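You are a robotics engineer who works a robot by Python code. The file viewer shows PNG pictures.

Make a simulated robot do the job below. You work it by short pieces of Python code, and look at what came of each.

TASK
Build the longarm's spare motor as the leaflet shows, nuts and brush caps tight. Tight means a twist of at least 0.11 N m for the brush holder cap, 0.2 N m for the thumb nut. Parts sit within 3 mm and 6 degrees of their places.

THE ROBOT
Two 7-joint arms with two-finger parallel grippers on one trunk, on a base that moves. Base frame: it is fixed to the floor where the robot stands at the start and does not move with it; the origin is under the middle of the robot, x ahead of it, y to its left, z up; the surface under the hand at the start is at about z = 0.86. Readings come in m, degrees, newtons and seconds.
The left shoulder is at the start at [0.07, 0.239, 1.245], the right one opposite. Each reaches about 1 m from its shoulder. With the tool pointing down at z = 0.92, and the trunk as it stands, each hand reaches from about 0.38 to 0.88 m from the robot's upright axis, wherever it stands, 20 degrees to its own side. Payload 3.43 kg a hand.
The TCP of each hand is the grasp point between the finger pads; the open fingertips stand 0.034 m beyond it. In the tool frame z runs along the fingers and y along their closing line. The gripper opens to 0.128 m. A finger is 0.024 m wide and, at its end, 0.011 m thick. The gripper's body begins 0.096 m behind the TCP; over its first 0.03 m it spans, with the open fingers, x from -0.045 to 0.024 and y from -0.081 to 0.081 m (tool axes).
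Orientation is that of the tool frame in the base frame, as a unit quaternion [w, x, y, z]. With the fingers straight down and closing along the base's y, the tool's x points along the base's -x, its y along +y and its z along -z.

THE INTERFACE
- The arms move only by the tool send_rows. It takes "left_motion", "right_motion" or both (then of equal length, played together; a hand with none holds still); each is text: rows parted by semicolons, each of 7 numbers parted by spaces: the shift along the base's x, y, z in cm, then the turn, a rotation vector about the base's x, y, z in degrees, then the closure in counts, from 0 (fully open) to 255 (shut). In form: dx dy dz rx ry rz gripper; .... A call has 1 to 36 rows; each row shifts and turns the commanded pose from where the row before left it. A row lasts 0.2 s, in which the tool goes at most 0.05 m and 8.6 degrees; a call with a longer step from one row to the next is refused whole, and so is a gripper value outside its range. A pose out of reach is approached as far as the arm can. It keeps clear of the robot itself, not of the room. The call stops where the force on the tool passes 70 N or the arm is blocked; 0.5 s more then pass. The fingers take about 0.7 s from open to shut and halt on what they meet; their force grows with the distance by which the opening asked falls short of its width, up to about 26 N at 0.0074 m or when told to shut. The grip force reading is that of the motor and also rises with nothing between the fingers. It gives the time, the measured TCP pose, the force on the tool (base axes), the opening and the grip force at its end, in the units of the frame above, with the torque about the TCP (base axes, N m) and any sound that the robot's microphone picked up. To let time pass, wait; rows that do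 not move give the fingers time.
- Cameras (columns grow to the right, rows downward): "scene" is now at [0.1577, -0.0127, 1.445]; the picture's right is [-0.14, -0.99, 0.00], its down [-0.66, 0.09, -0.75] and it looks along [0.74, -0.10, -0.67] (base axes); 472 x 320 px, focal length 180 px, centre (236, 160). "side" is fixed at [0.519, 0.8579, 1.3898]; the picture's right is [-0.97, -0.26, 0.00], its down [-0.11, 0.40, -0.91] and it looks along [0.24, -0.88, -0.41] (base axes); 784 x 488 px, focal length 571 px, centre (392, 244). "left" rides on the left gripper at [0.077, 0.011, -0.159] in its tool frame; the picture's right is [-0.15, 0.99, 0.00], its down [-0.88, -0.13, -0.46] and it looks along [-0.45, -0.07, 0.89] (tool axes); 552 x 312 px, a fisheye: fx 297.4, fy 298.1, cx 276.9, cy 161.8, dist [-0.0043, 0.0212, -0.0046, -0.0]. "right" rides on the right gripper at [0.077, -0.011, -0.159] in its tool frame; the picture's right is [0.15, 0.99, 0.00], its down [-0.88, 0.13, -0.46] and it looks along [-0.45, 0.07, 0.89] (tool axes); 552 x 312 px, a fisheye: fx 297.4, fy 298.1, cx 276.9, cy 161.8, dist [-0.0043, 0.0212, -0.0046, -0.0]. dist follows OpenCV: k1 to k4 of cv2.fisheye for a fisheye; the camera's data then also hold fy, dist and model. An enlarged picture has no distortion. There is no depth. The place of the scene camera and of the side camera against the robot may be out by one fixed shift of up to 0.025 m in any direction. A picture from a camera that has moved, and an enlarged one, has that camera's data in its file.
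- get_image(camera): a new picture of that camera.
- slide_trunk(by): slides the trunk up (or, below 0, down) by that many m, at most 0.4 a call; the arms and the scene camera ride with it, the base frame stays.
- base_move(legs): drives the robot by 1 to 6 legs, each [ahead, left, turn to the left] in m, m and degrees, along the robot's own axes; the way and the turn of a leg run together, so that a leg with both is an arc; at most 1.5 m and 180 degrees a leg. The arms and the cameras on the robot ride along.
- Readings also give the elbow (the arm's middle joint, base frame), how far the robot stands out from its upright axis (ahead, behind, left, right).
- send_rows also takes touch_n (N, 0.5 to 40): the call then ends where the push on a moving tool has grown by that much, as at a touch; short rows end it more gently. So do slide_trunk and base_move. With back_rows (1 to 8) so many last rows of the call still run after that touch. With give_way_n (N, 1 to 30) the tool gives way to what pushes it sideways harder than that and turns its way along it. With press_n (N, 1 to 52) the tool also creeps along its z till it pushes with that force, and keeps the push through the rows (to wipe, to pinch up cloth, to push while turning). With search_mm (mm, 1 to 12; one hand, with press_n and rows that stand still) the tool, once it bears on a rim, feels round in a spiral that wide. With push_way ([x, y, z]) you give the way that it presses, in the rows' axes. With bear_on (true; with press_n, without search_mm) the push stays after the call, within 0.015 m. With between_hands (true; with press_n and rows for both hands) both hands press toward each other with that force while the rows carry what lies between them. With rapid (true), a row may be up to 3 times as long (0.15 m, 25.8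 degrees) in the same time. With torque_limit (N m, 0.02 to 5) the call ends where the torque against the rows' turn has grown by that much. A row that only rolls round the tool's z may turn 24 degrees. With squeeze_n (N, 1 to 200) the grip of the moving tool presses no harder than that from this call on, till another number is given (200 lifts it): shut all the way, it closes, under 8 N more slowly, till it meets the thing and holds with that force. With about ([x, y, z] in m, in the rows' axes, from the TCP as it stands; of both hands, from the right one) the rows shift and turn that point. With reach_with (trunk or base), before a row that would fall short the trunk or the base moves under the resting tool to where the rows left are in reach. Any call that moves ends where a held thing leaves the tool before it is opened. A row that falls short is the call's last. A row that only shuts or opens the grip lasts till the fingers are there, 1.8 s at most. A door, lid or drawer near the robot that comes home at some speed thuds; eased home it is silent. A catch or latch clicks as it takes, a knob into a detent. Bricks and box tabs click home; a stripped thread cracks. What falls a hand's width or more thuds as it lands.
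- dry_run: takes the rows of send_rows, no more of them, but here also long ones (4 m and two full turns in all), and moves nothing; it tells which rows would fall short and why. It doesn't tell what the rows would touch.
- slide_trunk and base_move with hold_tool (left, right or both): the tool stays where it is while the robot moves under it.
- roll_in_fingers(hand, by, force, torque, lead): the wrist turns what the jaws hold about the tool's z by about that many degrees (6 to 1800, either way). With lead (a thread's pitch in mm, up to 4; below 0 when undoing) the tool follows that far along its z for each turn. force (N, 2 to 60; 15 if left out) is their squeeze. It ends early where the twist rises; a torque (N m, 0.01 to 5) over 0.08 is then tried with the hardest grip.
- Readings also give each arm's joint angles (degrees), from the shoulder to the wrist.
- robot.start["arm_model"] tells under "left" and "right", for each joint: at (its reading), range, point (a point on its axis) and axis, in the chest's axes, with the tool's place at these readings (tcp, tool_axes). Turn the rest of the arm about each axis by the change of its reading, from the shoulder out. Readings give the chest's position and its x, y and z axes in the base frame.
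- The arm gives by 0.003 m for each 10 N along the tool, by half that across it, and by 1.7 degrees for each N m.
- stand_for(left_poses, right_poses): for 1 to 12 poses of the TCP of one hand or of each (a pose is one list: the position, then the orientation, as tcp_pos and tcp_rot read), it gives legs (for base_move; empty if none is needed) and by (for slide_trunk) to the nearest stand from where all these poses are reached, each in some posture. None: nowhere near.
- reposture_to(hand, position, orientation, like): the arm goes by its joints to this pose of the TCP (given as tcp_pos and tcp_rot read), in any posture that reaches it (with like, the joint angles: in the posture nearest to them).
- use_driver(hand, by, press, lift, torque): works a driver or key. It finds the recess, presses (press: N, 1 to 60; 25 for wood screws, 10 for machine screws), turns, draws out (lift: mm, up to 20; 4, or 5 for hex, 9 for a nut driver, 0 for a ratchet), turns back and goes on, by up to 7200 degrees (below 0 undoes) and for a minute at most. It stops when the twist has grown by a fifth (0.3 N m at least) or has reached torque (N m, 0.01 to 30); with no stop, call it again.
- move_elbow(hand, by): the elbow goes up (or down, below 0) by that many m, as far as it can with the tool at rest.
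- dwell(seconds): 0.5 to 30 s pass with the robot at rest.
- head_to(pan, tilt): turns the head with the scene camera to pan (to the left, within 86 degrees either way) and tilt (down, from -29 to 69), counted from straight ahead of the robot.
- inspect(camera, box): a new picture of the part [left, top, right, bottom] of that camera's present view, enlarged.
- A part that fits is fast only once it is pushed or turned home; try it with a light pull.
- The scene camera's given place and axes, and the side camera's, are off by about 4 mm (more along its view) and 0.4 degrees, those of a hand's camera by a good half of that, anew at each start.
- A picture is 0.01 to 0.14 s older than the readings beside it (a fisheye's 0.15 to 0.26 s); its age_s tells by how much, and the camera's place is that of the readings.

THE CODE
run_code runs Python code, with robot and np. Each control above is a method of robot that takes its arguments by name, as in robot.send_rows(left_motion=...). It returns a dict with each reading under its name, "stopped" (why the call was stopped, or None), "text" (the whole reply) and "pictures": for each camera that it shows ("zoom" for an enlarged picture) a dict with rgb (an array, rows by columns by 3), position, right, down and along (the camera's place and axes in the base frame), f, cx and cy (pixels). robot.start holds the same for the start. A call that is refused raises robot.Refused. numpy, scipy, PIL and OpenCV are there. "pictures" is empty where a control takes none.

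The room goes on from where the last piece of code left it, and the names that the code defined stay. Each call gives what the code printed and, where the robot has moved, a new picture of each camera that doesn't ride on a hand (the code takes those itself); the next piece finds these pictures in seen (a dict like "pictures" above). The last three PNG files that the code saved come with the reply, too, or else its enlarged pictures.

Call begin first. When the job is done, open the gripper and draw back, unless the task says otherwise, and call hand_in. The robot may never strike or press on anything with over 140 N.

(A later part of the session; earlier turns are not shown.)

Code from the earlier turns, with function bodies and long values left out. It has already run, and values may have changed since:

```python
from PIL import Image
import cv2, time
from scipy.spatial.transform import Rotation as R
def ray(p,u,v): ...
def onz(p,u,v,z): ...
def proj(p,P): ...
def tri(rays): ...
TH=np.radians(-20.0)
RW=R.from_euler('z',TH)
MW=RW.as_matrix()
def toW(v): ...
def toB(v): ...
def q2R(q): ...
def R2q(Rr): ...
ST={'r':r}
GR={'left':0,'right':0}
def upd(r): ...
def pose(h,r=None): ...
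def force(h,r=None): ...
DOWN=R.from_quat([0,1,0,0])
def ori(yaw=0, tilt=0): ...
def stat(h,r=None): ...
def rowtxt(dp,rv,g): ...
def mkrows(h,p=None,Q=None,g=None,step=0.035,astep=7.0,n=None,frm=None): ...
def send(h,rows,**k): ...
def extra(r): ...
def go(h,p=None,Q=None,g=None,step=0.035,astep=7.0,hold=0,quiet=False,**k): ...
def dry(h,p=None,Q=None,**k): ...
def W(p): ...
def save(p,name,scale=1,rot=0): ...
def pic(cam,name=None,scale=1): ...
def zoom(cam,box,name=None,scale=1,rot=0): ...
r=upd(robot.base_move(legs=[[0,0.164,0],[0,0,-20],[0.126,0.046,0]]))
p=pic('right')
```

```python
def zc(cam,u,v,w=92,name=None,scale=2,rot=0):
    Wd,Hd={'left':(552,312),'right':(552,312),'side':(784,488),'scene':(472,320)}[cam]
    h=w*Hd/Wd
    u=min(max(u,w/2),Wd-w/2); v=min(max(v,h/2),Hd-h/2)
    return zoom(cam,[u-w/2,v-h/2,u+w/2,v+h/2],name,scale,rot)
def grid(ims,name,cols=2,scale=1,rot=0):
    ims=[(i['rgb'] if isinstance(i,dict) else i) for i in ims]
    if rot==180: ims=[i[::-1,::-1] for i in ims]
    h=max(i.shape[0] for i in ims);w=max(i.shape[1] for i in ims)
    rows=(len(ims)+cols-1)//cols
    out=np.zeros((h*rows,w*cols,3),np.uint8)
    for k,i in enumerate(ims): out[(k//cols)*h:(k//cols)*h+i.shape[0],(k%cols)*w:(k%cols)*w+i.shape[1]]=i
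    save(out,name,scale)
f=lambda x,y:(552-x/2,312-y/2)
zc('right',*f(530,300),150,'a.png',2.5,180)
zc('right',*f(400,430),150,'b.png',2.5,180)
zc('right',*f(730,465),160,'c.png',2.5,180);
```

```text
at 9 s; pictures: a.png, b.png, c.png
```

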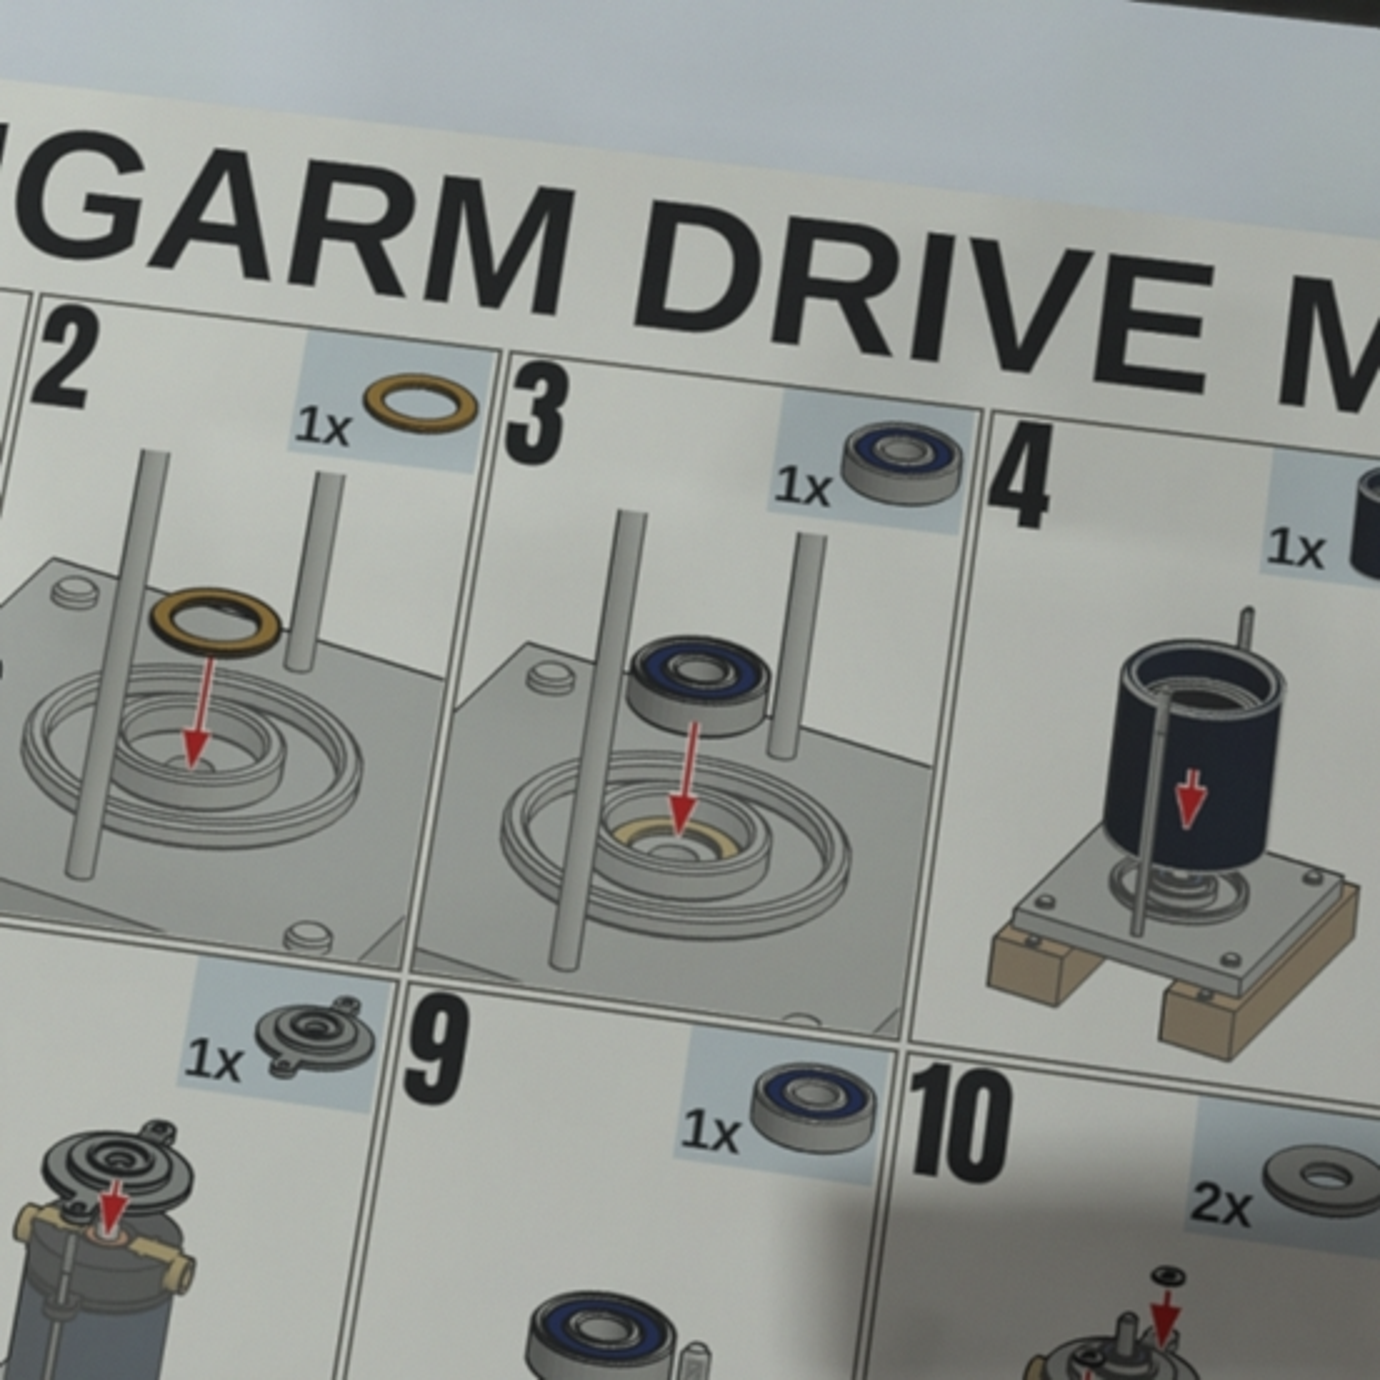

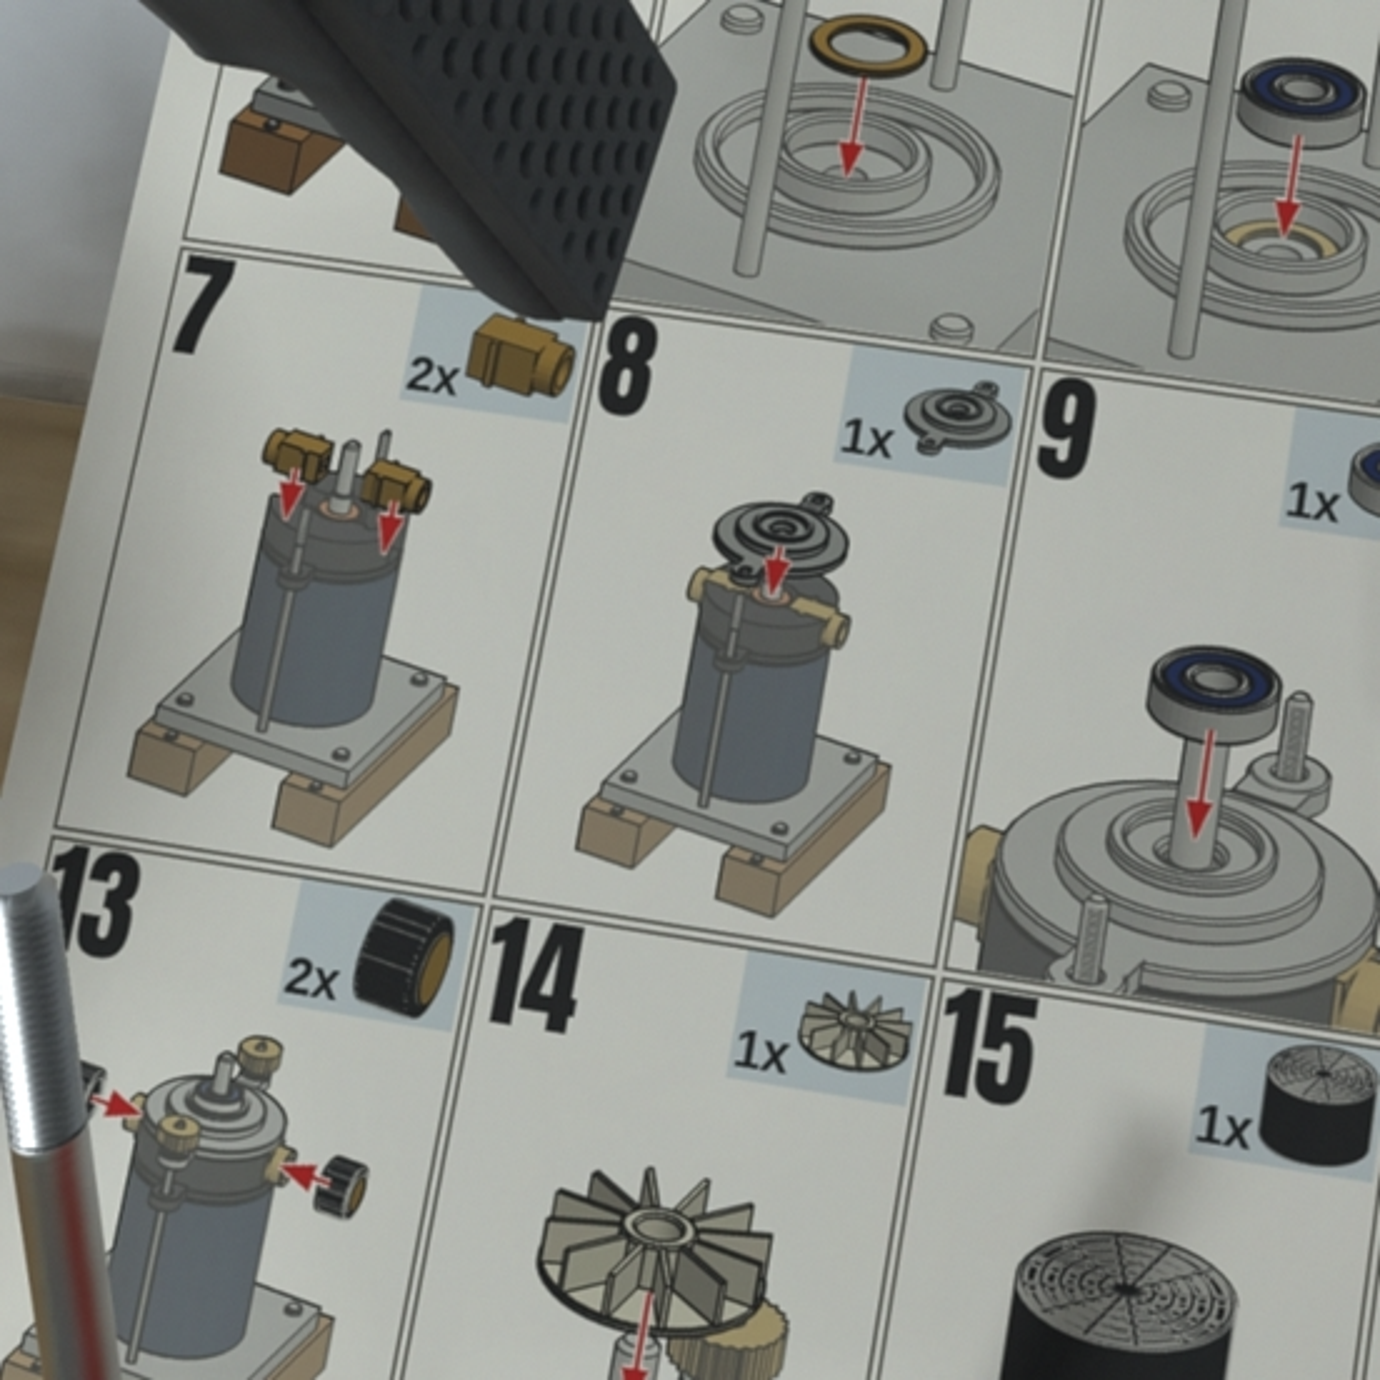

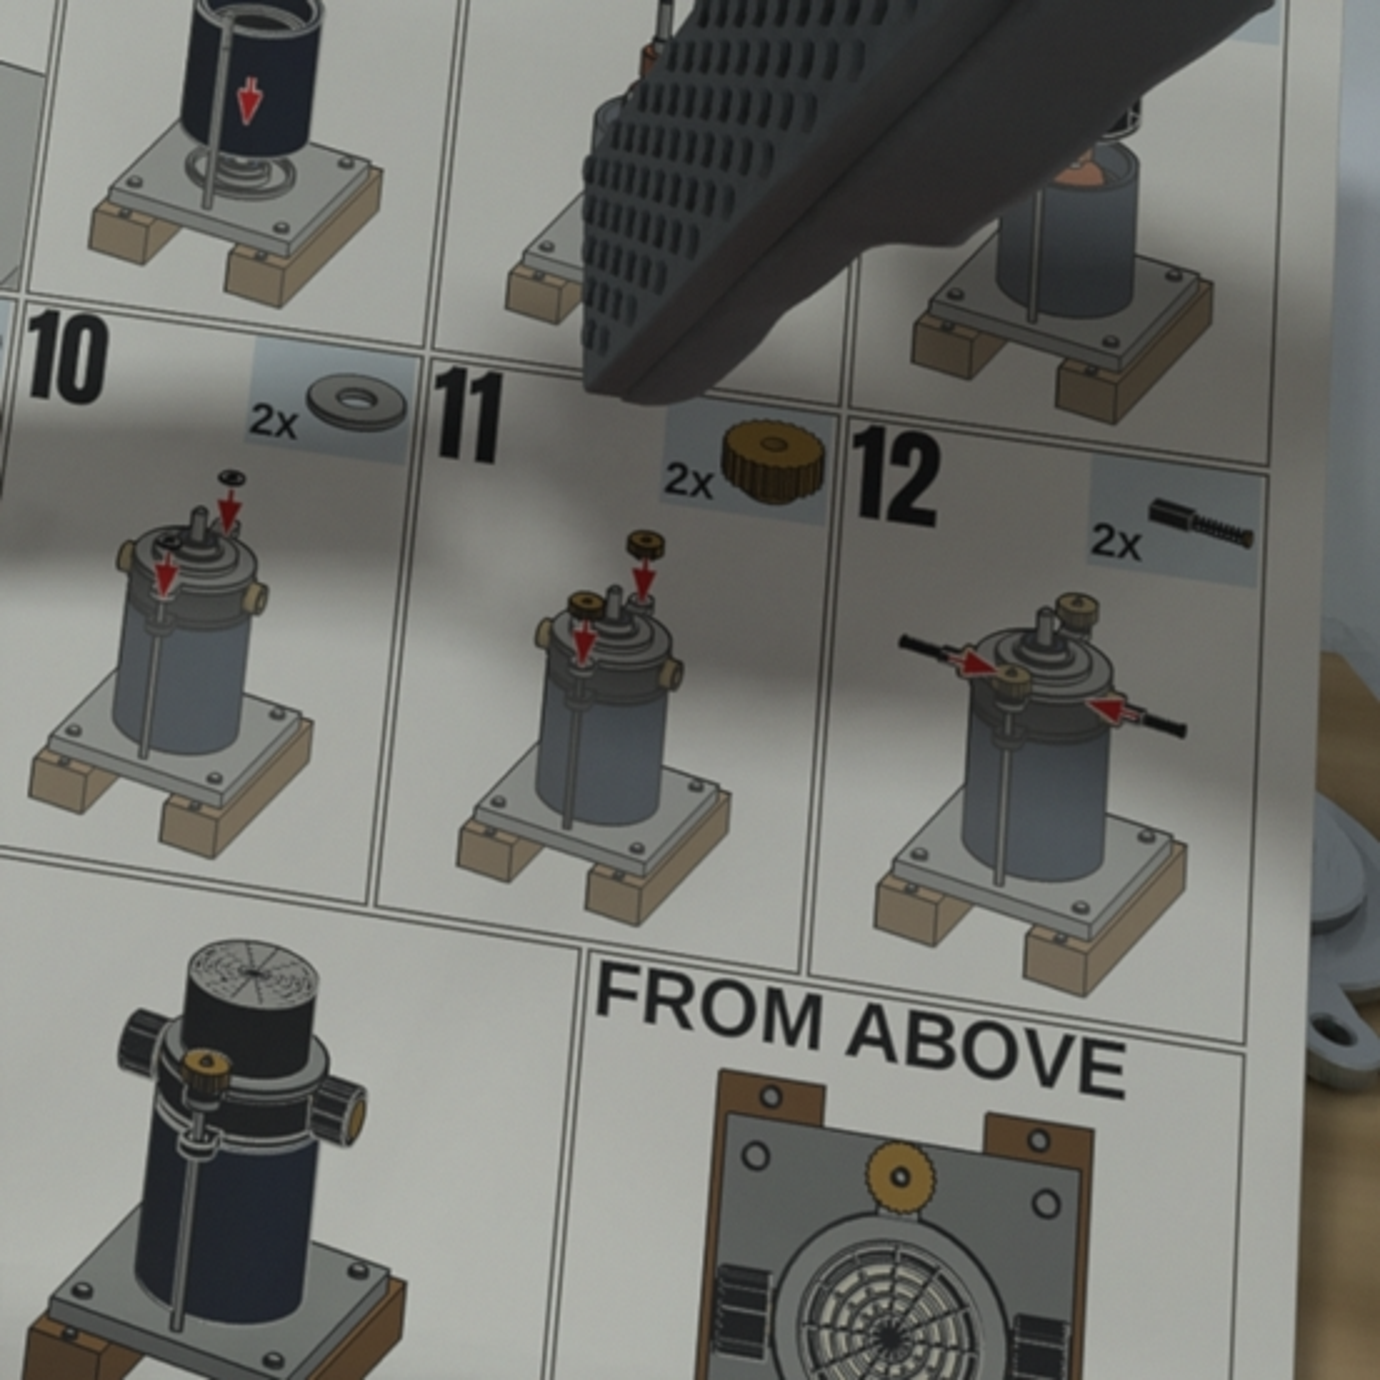

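```python
zc('right',*f(440,560),130,'a.png',2,180)
go('right',[0.72,-0.09,1.14],ori(0,42))
p=pic('right')
u,v=proj(p,[0.875,-0.09,1.05]);print(u,v)
zc('right',u,v,130,'b.png',2.5,180);
u,v=proj(p,[0.79,-0.09,0.915]);print(u,v)
zc('right',u,v,130,'c.png',2,180);
```

```text
>> right joints allow a turn about the tool's z of: [310.0, -70.0]
right p=[ 0.7188 -0.0904  1.1408] z=[ 0.67  -0.002 -0.743] y=[ 0.002  1.    -0.001] F=[ 0.1 -0.2 -0.2] T=[ 0.   -0.01  0.  ] gap=0.128 gf=0.1 stop=None
270.95733527747876 133.81848190114454
289.3390111801756 4.570363755867305
at 10 s; pictures: scene, side, a.png, b.png, c.png
```

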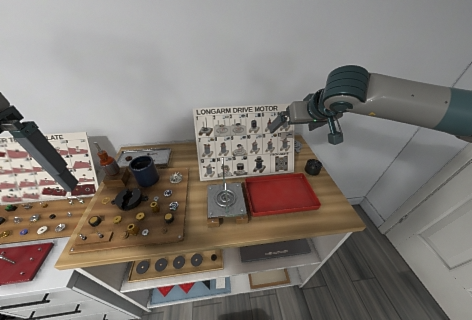

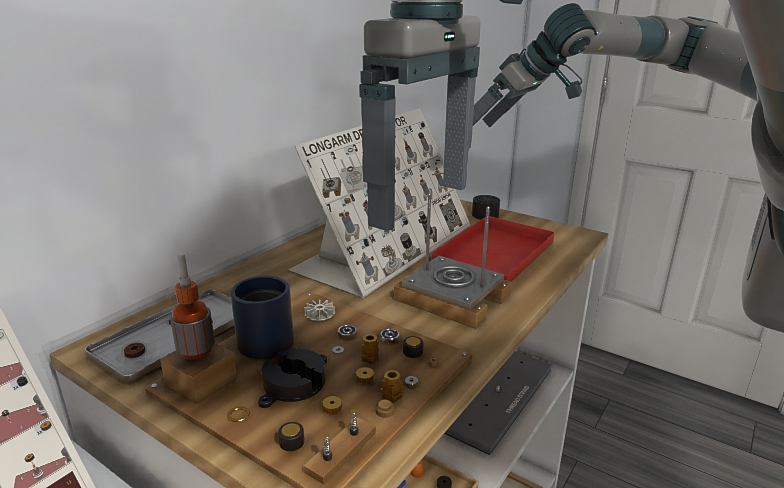

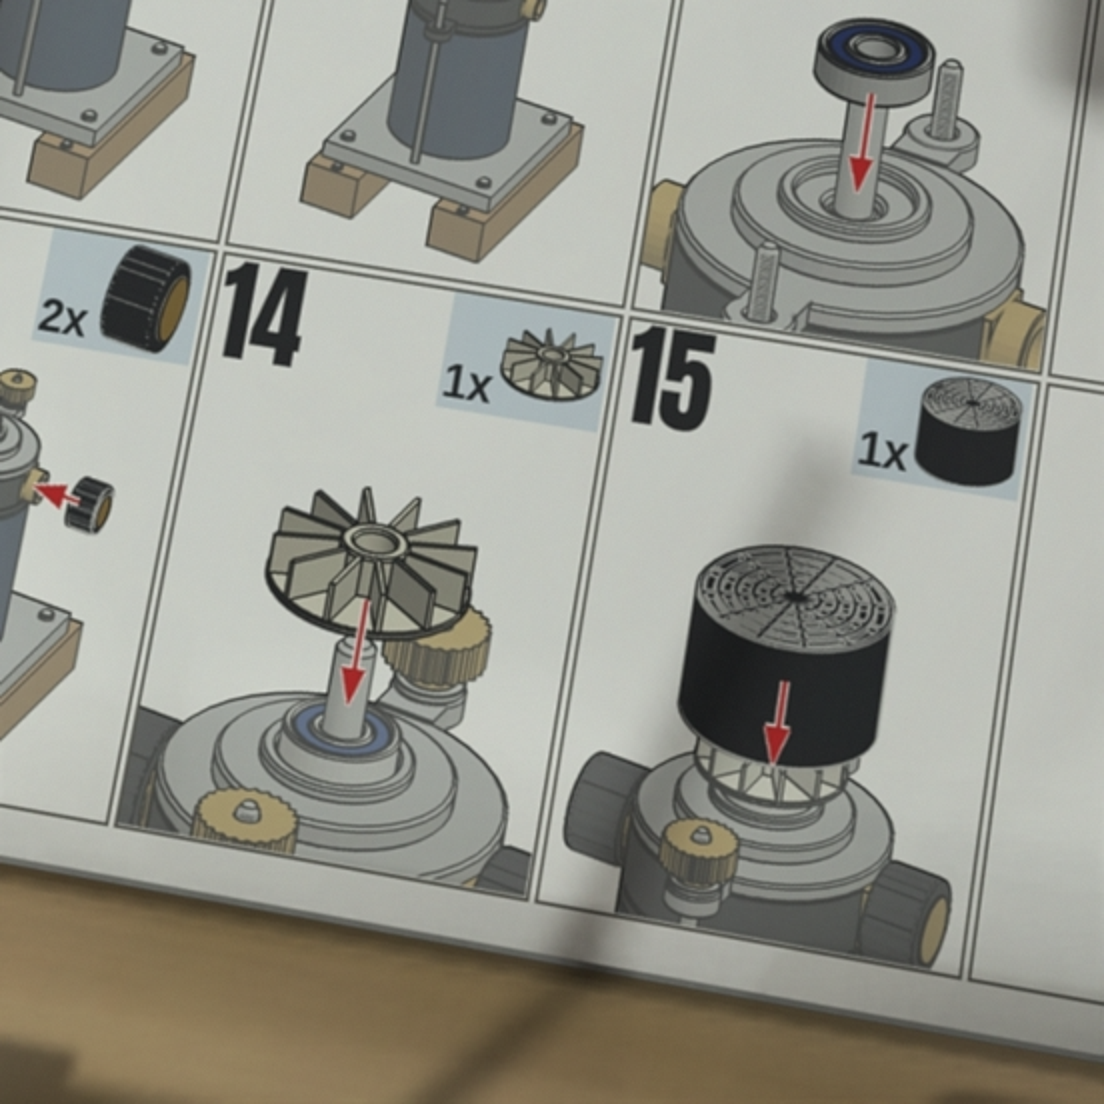

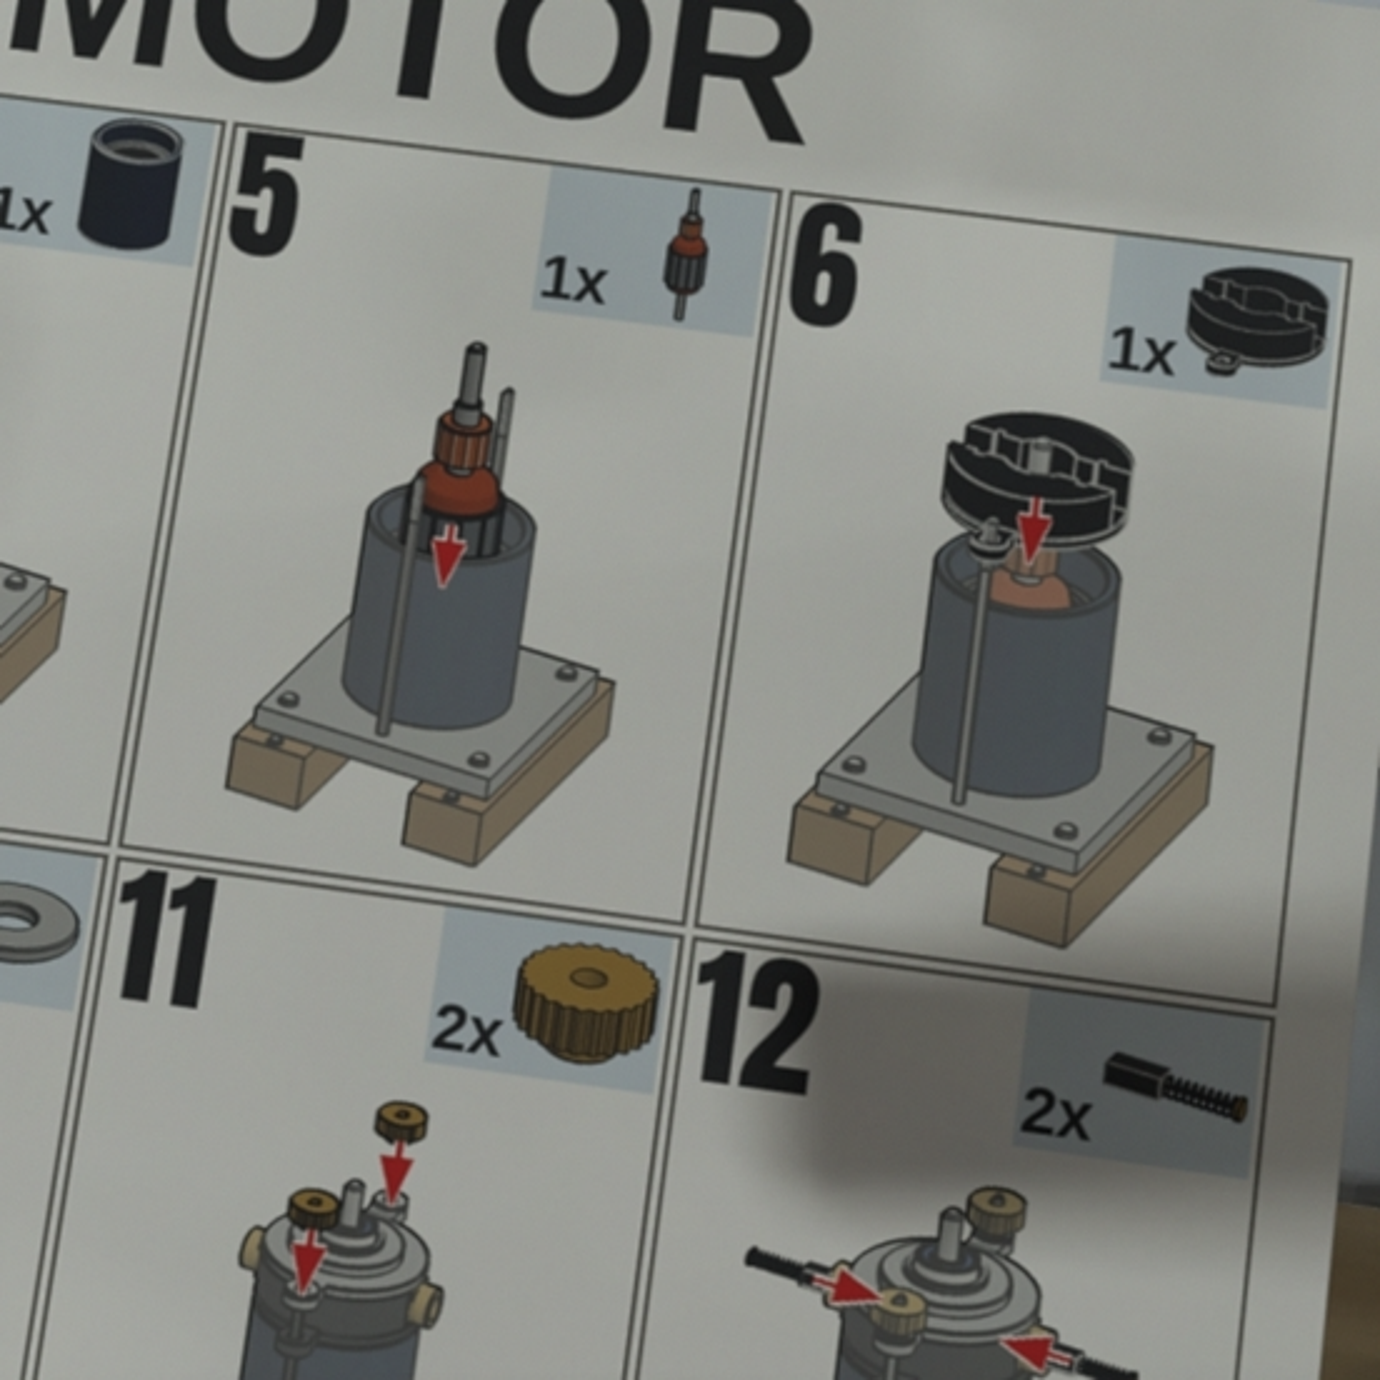

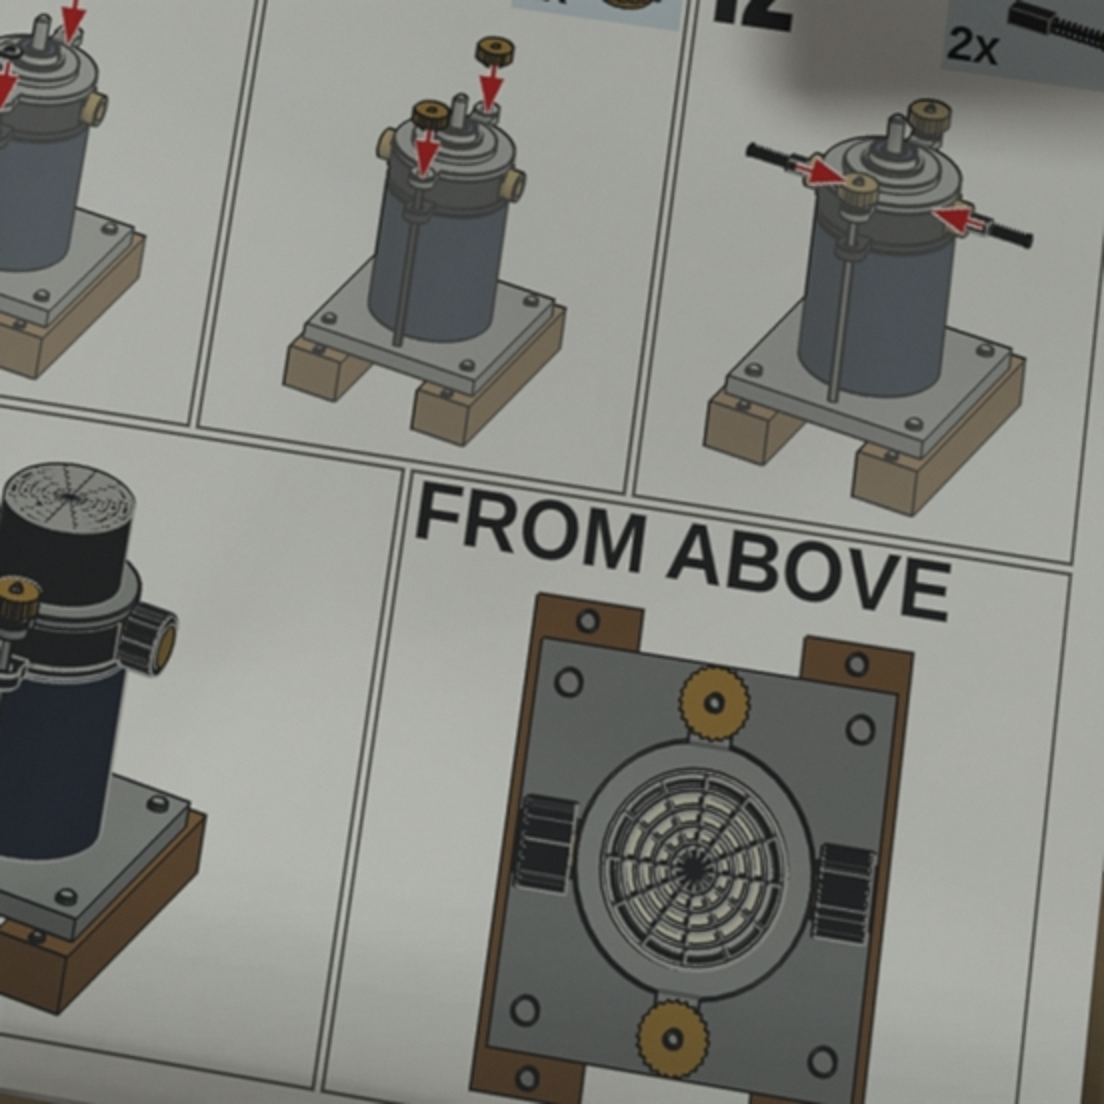

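```python
go('right',[0.58,-0.12,1.18],ori(0,0))
r=upd(robot.slide_trunk(by=0.10)); stat('left');stat('right')
go('left',[0.64,0.47,1.14],ori(0,0))
print(ST['r']['left_joint angles'],toW(ST['r']['left_elbow']),ST['r']['right_joint angles'],toW(ST['r']['right_elbow']))
p=pic('left'); save(p,'a.png',2,180)
z=zc('left',276,140,250,'b.png',2.5,180)
print({k:v for k,v in z.items() if k!='rgb'}); print({k:v for k,v in p.items() if k!='rgb'})
```

```text
>> right joints allow a turn about the tool's z of: [300.0, -50.0]
right p=[ 0.5801 -0.117   1.1797] z=[-0.002 -0.    -1.   ] y=[ 0.001  1.    -0.   ] F=[0.9 0.1 0.7] T=[-0.03  0.01 -0.02] gap=0.128 gf=0.0 stop=None
left p=[0.4892 0.5088 1.3183] z=[ 0.002 -0.002 -1.   ] y=[-0.001  1.    -0.002] F=[-0.4  0.6  0.4] T=[-0.02  0.02 -0.02] gap=0.1284 gf=0.0 stop=None
right p=[ 0.5797 -0.1177  1.2795] z=[-0.002 -0.    -1.   ] y=[ 0.001  1.    -0.   ] F=[ 0.4 -0.5  0. ] T=[ 0.01  0.   -0.01] gap=0.128 gf=0.0 stop=None
  >> left joints allow a turn about the tool's z of: [230.0, -120.0]
left p=[0.6396 0.4714 1.1395] z=[ 0.002 -0.002 -1.   ] y=[-0.001  1.    -0.002] F=[-1.1 -0.9 -0.1] T=[ 0.02 -0.02 -0.02] gap=0.1284 gf=0.0 stop=None
[-51.5, 141.9, 38.4, 110.4, 112.6, -58.4, 52.3] [0.4279 0.686  1.543 ] [108.6, 57.2, -85.7, 115.0, -72.1, 103.4, -119.6] [ 0.3868 -0.3884  1.4311]
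{'position': array([0.5627, 0.4821, 1.2986]), 'right': array([ 0.1425,  0.9898, -0.0028]), 'down': array([ 0.8808, -0.1254,  0.4566]), 'along': array([ 0.4516, -0.0676, -0.8897]), 'f': 596.0, 'cx': 278.0, 'cy': 325.2, 'age_s': 0.168}
{'position': array([0.5627, 0.4821, 1.2986]), 'right': array([ 0.1425,  0.9898, -0.0028]), 'down': array([ 0.8808, -0.1254,  0.4566]), 'along': array([ 0.4516, -0.0676, -0.8897]), 'f': 297.4, 'cx': 276.9, 'cy': 161.8, 'fy': 298.1, 'dist': array([-0.0043,  0.0212, -0.0046, -0.    ]), 'model': 'fisheye', 'age_s': 0.168}
at 17 s; pictures: scene, side, a.png, b.png
```

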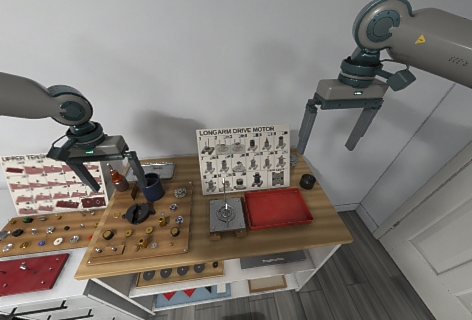

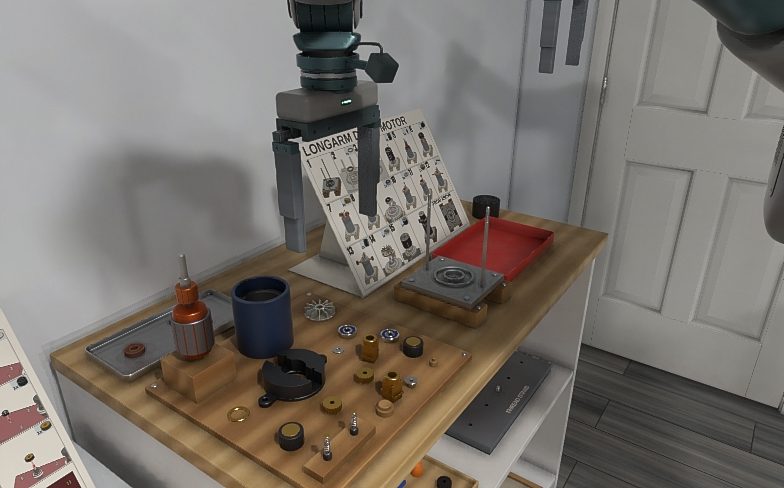

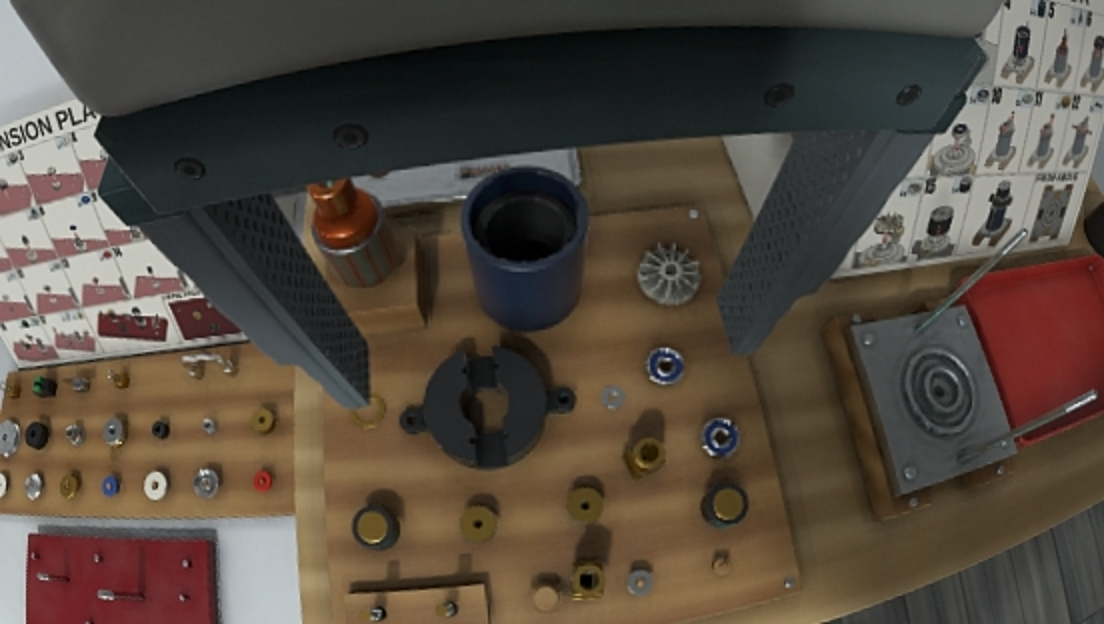

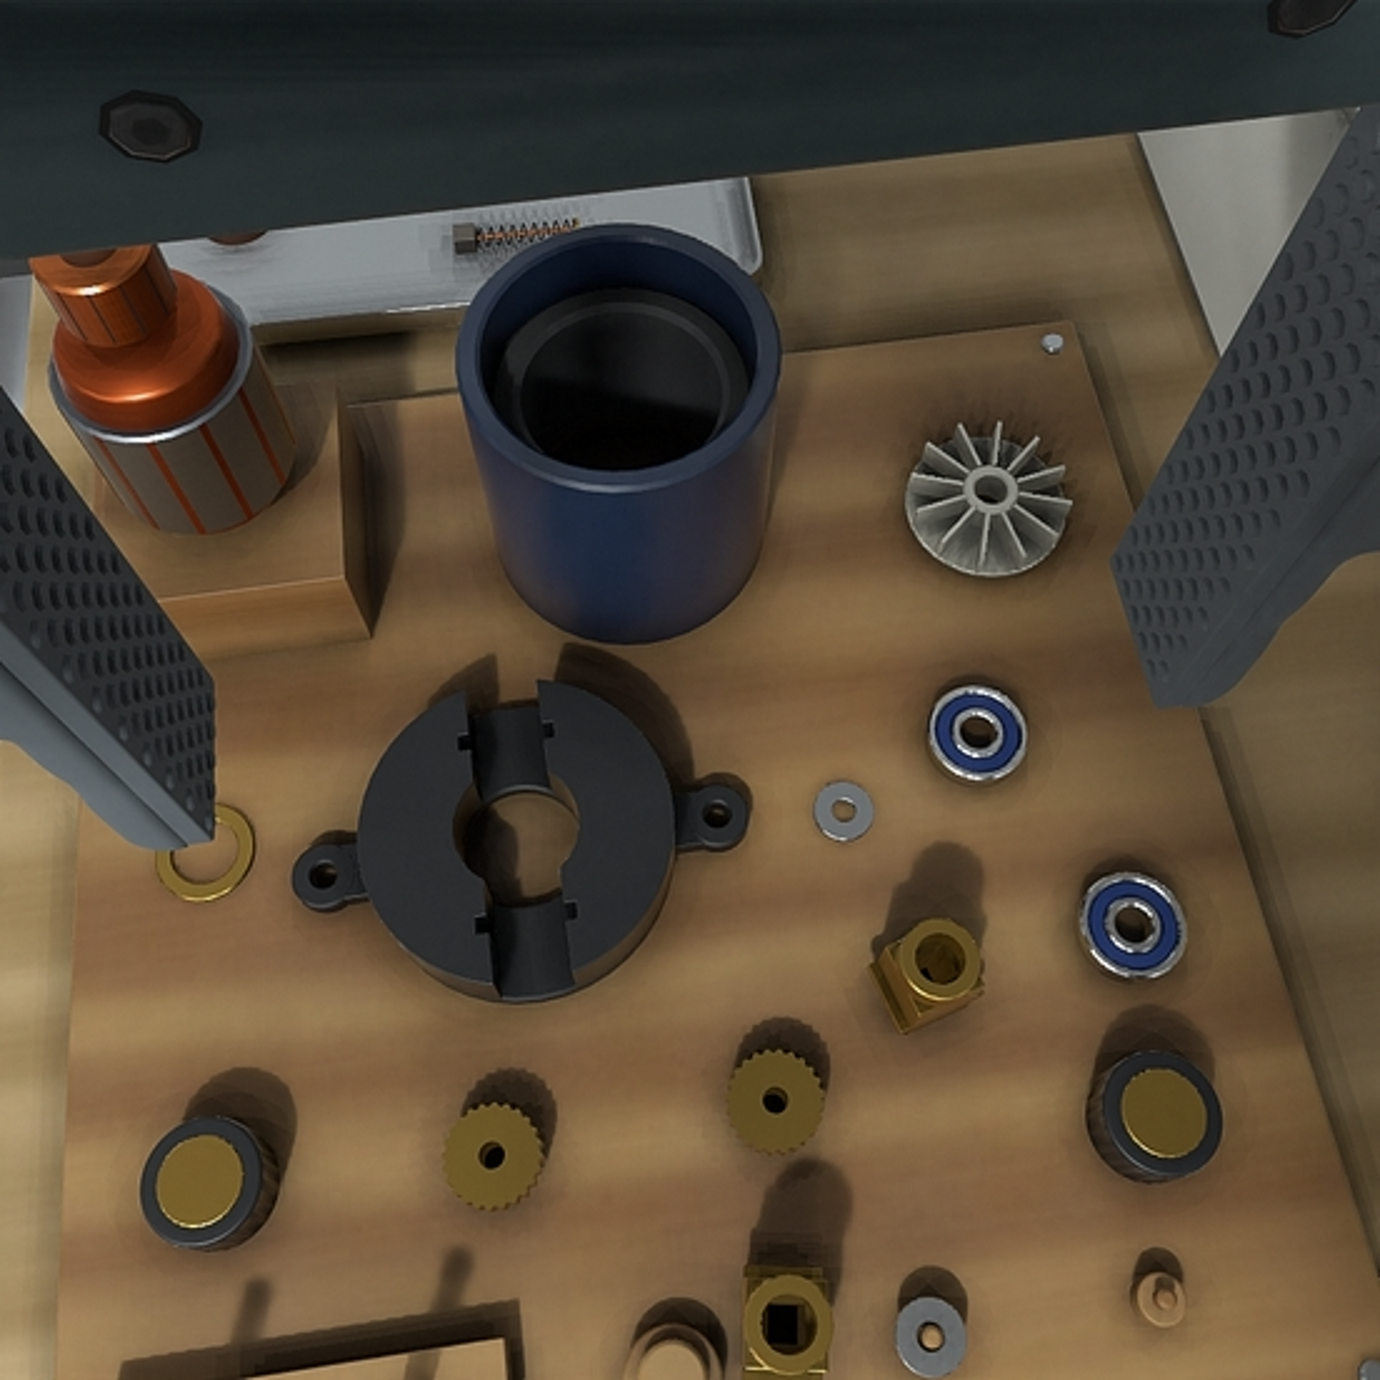

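```python
from scipy.ndimage import map_coordinates, gaussian_filter, gaussian_filter1d
from scipy.optimize import least_squares
from PIL import ImageDraw
def d2p(p,X,Y,s,rot=180):
    H,Wd=p['rgb'].shape[:2]
    return (Wd-X/s,H-Y/s) if rot==180 else (X/s,Y/s)
def rays(p,uv):
    uv=np.atleast_2d(uv)
    x=(uv[:,0]-p['cx'])/p['f']; y=(uv[:,1]-p['cy'])/p.get('fy',p['f'])
    if p.get('model')=='fisheye':
        q=cv2.fisheye.undistortPoints(np.c_[x,y][None].astype(float),np.eye(3),np.array(p['dist'],float))[0]
        x,y=q[:,0],q[:,1]
    d=x[:,None]*p['right']+y[:,None]*p['down']+p['along']
    return d/np.linalg.norm(d,axis=1)[:,None]
def basis(n):
    n=np.asarray(n,float);n=n/np.linalg.norm(n)
    a=np.array([1.,0,0]) if abs(n[0])<0.9 else np.array([0,1.,0])
    a=a-n*(a@n);a/=np.linalg.norm(a)
    return a,np.cross(n,a),n
def circ(C,r,n=(0,0,1),N=72,a0=0,a1=360):
    a,b,n=basis(n);t=np.radians(np.linspace(a0,a1,N,endpoint=(a1-a0<360)))
    return np.asarray(C)+r*(np.cos(t)[:,None]*a+np.sin(t)[:,None]*b)
def samp(p,uv,img=None):
    img=p['rgb'].astype(float) if img is None else img
    if img.ndim==2: img=img[...,None]
    return np.stack([map_coordinates(img[...,c],[uv[:,1]-.5,uv[:,0]-.5],order=1,mode='nearest') for c in range(img.shape[2])],-1)
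def edges(p,C,r,w,n=(0,0,1),feat=None,sign=0,N=72,a0=0,a1=360,M=41):
    # radial search for the strongest edge; feat maps rgb->scalar, sign>0: rises outward
    img=p['rgb'].astype(float)
    if feat is not None: img=feat(img)
    img=gaussian_filter(img,(0.8,0.8,0)[:img.ndim])
    rs=np.linspace(r-w,r+w,M); U=circ([0,0,0],1,n,N,a0,a1)
    P=np.asarray(C)+U[:,None,:]*rs[None,:,None]
    uv=proj(p,P.reshape(-1,3)); v=samp(p,uv,img).reshape(N,M,-1)
    g=np.gradient(gaussian_filter1d(v,1.0,axis=1),axis=1)
    s=np.linalg.norm(g,axis=2) if sign==0 else sign*g[...,0]
    k=np.clip(np.argmax(s[:,2:-2],1)+2,1,M-2); i=np.arange(N)
    den=s[i,k-1]-2*s[i,k]+s[i,k+1]
    off=np.clip(0.5*(s[i,k-1]-s[i,k+1])/np.where(abs(den)<1e-9,-1e-9,den),-1,1)
    rr=rs[k]+off*(rs[1]-rs[0])
    e=proj(p,np.asarray(C)+U*rr[:,None]); H,Wd=p['rgb'].shape[:2]
    ok=(e[:,0]>2)&(e[:,1]>2)&(e[:,0]<Wd-2)&(e[:,1]<H-2)&(s[i,k]>0.35*np.median(s[i,k]))
    return e[ok]
def cres(p,e,C,r,n=(0,0,1)):
    n=np.asarray(n,float);n=n/np.linalg.norm(n)
    d=rays(p,e);t=((np.asarray(C)-p['position'])@n)/(d@n)
    return np.linalg.norm(p['position']+d*t[:,None]-C,axis=1)-r
def fitc(ps,C,r,w=0.002,n=(0,0,1),fixz=None,fixr=False,it=3,verbose=True,**k):
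    if isinstance(ps,dict): ps=[ps]
    if fixz is None: fixz=len(ps)==1 and not fixr
    C=np.array(C,float);a,b,n=basis(n)
    for j in range(it):
        es=[edges(p,C,r,w if j==0 else max(w/2**j,min(w,0.0005)),n,**k) for p in ps]
        def un(x): return C+x[0]*a+x[1]*b+(0 if fixz else x[2])*n, r+(0 if fixr else x[3])
        def fn(x):
            c,rr=un(x*1e-3); return np.concatenate([cres(p,e,c,rr,n) for p,e in zip(ps,es) if len(e)]+[x*1e-7])*1e3
        s=least_squares(fn,np.zeros(4),loss='soft_l1',f_scale=0.2)
        s=least_squares(fn,s.x,loss='cauchy',f_scale=0.1)
        C,r=un(s.x*1e-3)
    if verbose: print('circle',np.round(C,5),'dia',round(r*2000,2),'mad',round(float(np.median(abs(s.fun))),3),'n',len(s.fun))
    return C,r,es
def draw(p,items,name=None,scale=2,rot=0,pts=None):
    im=Image.fromarray(p['rgb']).resize((int(p['rgb'].shape[1]*scale),int(p['rgb'].shape[0]*scale)),Image.BICUBIC)
    d=ImageDraw.Draw(im);cols=['lime','red','cyan','yellow','magenta','orange','white']
    for k,P in enumerate(items):
        uv=np.atleast_2d(proj(p,P))*scale
        for u,v in uv:
            if len(uv)==1: d.line([u-8,v,u+8,v],fill=cols[k%7]);d.line([u,v-8,u,v+8],fill=cols[k%7])
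            else: d.ellipse([u-1,v-1,u+1,v+1],fill=cols[k%7])
    if pts is not None:
        for u,v in np.atleast_2d(pts)*scale: d.ellipse([u-1,v-1,u+1,v+1],fill='red')
    if rot: im=im.rotate(rot,expand=True)
    if name: im.save(name)
    return np.array(im)
zcW=W(zc_) if False else None
S=W(robot.start['pictures']['side'])
zs=zoom('side',[260,290,480,488])
feats={'b1':((977,733),(672,197)),'b2':((1133,925),(880,215)),'capR':((1164,1110),(997,253)),'capL':((200,1181),(393,689)),'n1':((774,1101),(759,408)),'n2':((492,1156),(597,553)),'w1':((843,810),(626,293)),'w2':((931,1336),(988,443)),'shim':((205,851),(135,610)),'fan':((991,490),(536,84)),'h1':((940,959),(784,236)),'h2':((788,1324),(893,418)),'earL':((322,876),(266,540))}
PP={}
for k,(a,b) in feats.items():
    P,e=tri([ray(z,*d2p(z,*a,2.5)),ray(zs,*d2p(zs,*b,2,0))]);PP[k]=P;print(k,P,np.round(e,4))
```

```text
b1 [0.7131 0.3701 0.8692] [0.0019 0.0019]
b2 [0.6489 0.3397 0.8703] [0.0021 0.0021]
capR [0.5977 0.3484 0.8803] [0.0017 0.0017]
capL [0.6161 0.6016 0.8809] [0.0014 0.0014]
n1 [0.6152 0.4501 0.8751] [0.0015 0.0015]
n2 [0.6122 0.5267 0.875 ] [0.0016 0.0016]
w1 [0.6967 0.4142 0.8623] [0.0017 0.0017]
w2 [0.554  0.4199 0.8708] [0.0017 0.0017]
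shim [0.7112 0.6059 0.8618] [0.0013 0.0013]
fan [0.7942 0.3468 0.8737] [0.0019 0.0019]
h1 [0.6414 0.4023 0.8991] [0.0016 0.0016]
h2 [0.5619 0.4573 0.8995] [0.0015 0.0015]
earL [0.6967 0.5702 0.8685] [0.0015 0.0015]
at 17 s; pictures: 033_zoom.png
```

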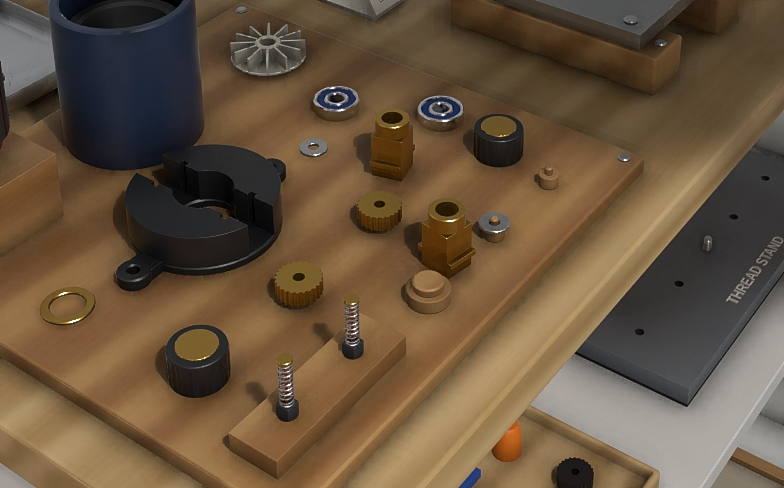

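```python
def camT(p,h):
    t,Q=pose(h);M=Q.as_matrix()
    return M.T@(p['position']-t), M.T@np.c_[p['right'],p['down'],p['along']]
CT={}
for h in('left','right'):
    upd(robot.dwell(seconds=0.5))
    CT[h]=camT(pic(h),h);print(h,CT[h])
def viewpose(h,T,Q,d,dv=0.0):
    c,A=CT[h];M=Q.as_matrix()
    ax=M@(A[:,2]+dv*A[:,1]);ax/=np.linalg.norm(ax)
    return np.asarray(T)-ax*d-M@c
def zat(cam,P,w=92,name=None,scale=2,rot=0,p=None):
    p=p or pic(cam)
    u,v=proj(p,P)
    return zoom(cam,[u-w/2,v-w/2,u+w/2,v+w/2] if (w/2<=u<=p['rgb'].shape[1]-w/2 and w/2<=v<=p['rgb'].shape[0]-w/2) else
      (lambda uu,vv:[uu-w/2,vv-w/2,uu+w/2,vv+w/2])(min(max(u,w/2),p['rgb'].shape[1]-w/2),min(max(v,w/2),p['rgb'].shape[0]-w/2)),name,scale,rot)
T0=np.array([0.655,0.385,0.88])
VL=[]
t0=time.time()
for yaw,tilt,d in [(0,0,0.33),(0,-25,0.33),(-70,0,0.33),(-70,15,0.36),(-150,-5,0.33),(0,20,0.36),(70,0,0.36),(70,-20,0.33)]:
    Q=ori(yaw,tilt);P=viewpose('left',T0,Q,d,-0.08)
    print(yaw,tilt,P)
    r=robot.dry_run(left_motion='; '.join(mkrows('left',P,Q,n=12)));print(r['text'][:200])
```

```text
left (array([ 0.0765,  0.0108, -0.1591]), array([[-0.1438, -0.8817, -0.4494],
       [ 0.9896, -0.1266, -0.0682],
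       [ 0.0032, -0.4546,  0.8908]]))
right (array([ 0.0771, -0.0127, -0.1585]), array([[ 0.1469, -0.8813, -0.4491],
       [ 0.9891,  0.1316,  0.065 ],
       [ 0.0017, -0.4537,  0.8911]]))
0 0 [0.6068 0.3933 1.0258]
left hand would fall short: row 11, 12 (row 11: joint 1, 2 at its end (1 is at the shoulder); short by 0.005 m and 0.0 degrees; another posture of the arm reaches the last pose; with reach_with the ro
0 -25 [0.673  0.3933 1.0325]
left hand would fall short: row 6, 7, 8, 9, 10, 11, 12 (row 6: joint 1, 2 at its end (1 is at the shoulder); short by 0.005 m and 1.0 degrees; another posture of the arm reaches the last pose; with re
-70 0 [0.6463 0.4331 1.0258]
every row is in reach
-70 15 [0.6294 0.4846 1.0322]
every row is in reach
-150 -5 [0.6897 0.3955 1.0295]
left hand would fall short: row 8, 9, 10, 11, 12 (row 8: joint 1, 2 at its end (1 is at the shoulder); short by 0.005 m and 3.0 degrees; another posture of the arm reaches the last pose; with reach_wi
0 20 [0.5397 0.395  1.0227]
left hand would fall short: row 12 (row 12: joint 1, 2 at its end (1 is at the shoulder); short by 0.004 m and 0.0 degrees; another posture of the arm reaches the last pose; with reach_with the robot 
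70 0 [0.6252 0.3325 1.0535]
left hand would fall short: row 8, 9, 10, 11, 12 (row 8: joint 1, 2 at its end (1 is at the shoulder); short by 0.004 m and 1.0 degrees; another posture of the arm reaches the last pose; with reach_wi
70 -20 [0.6488 0.3922 1.0335]
every row is in reach
at 18 s; pictures: scene, side
```

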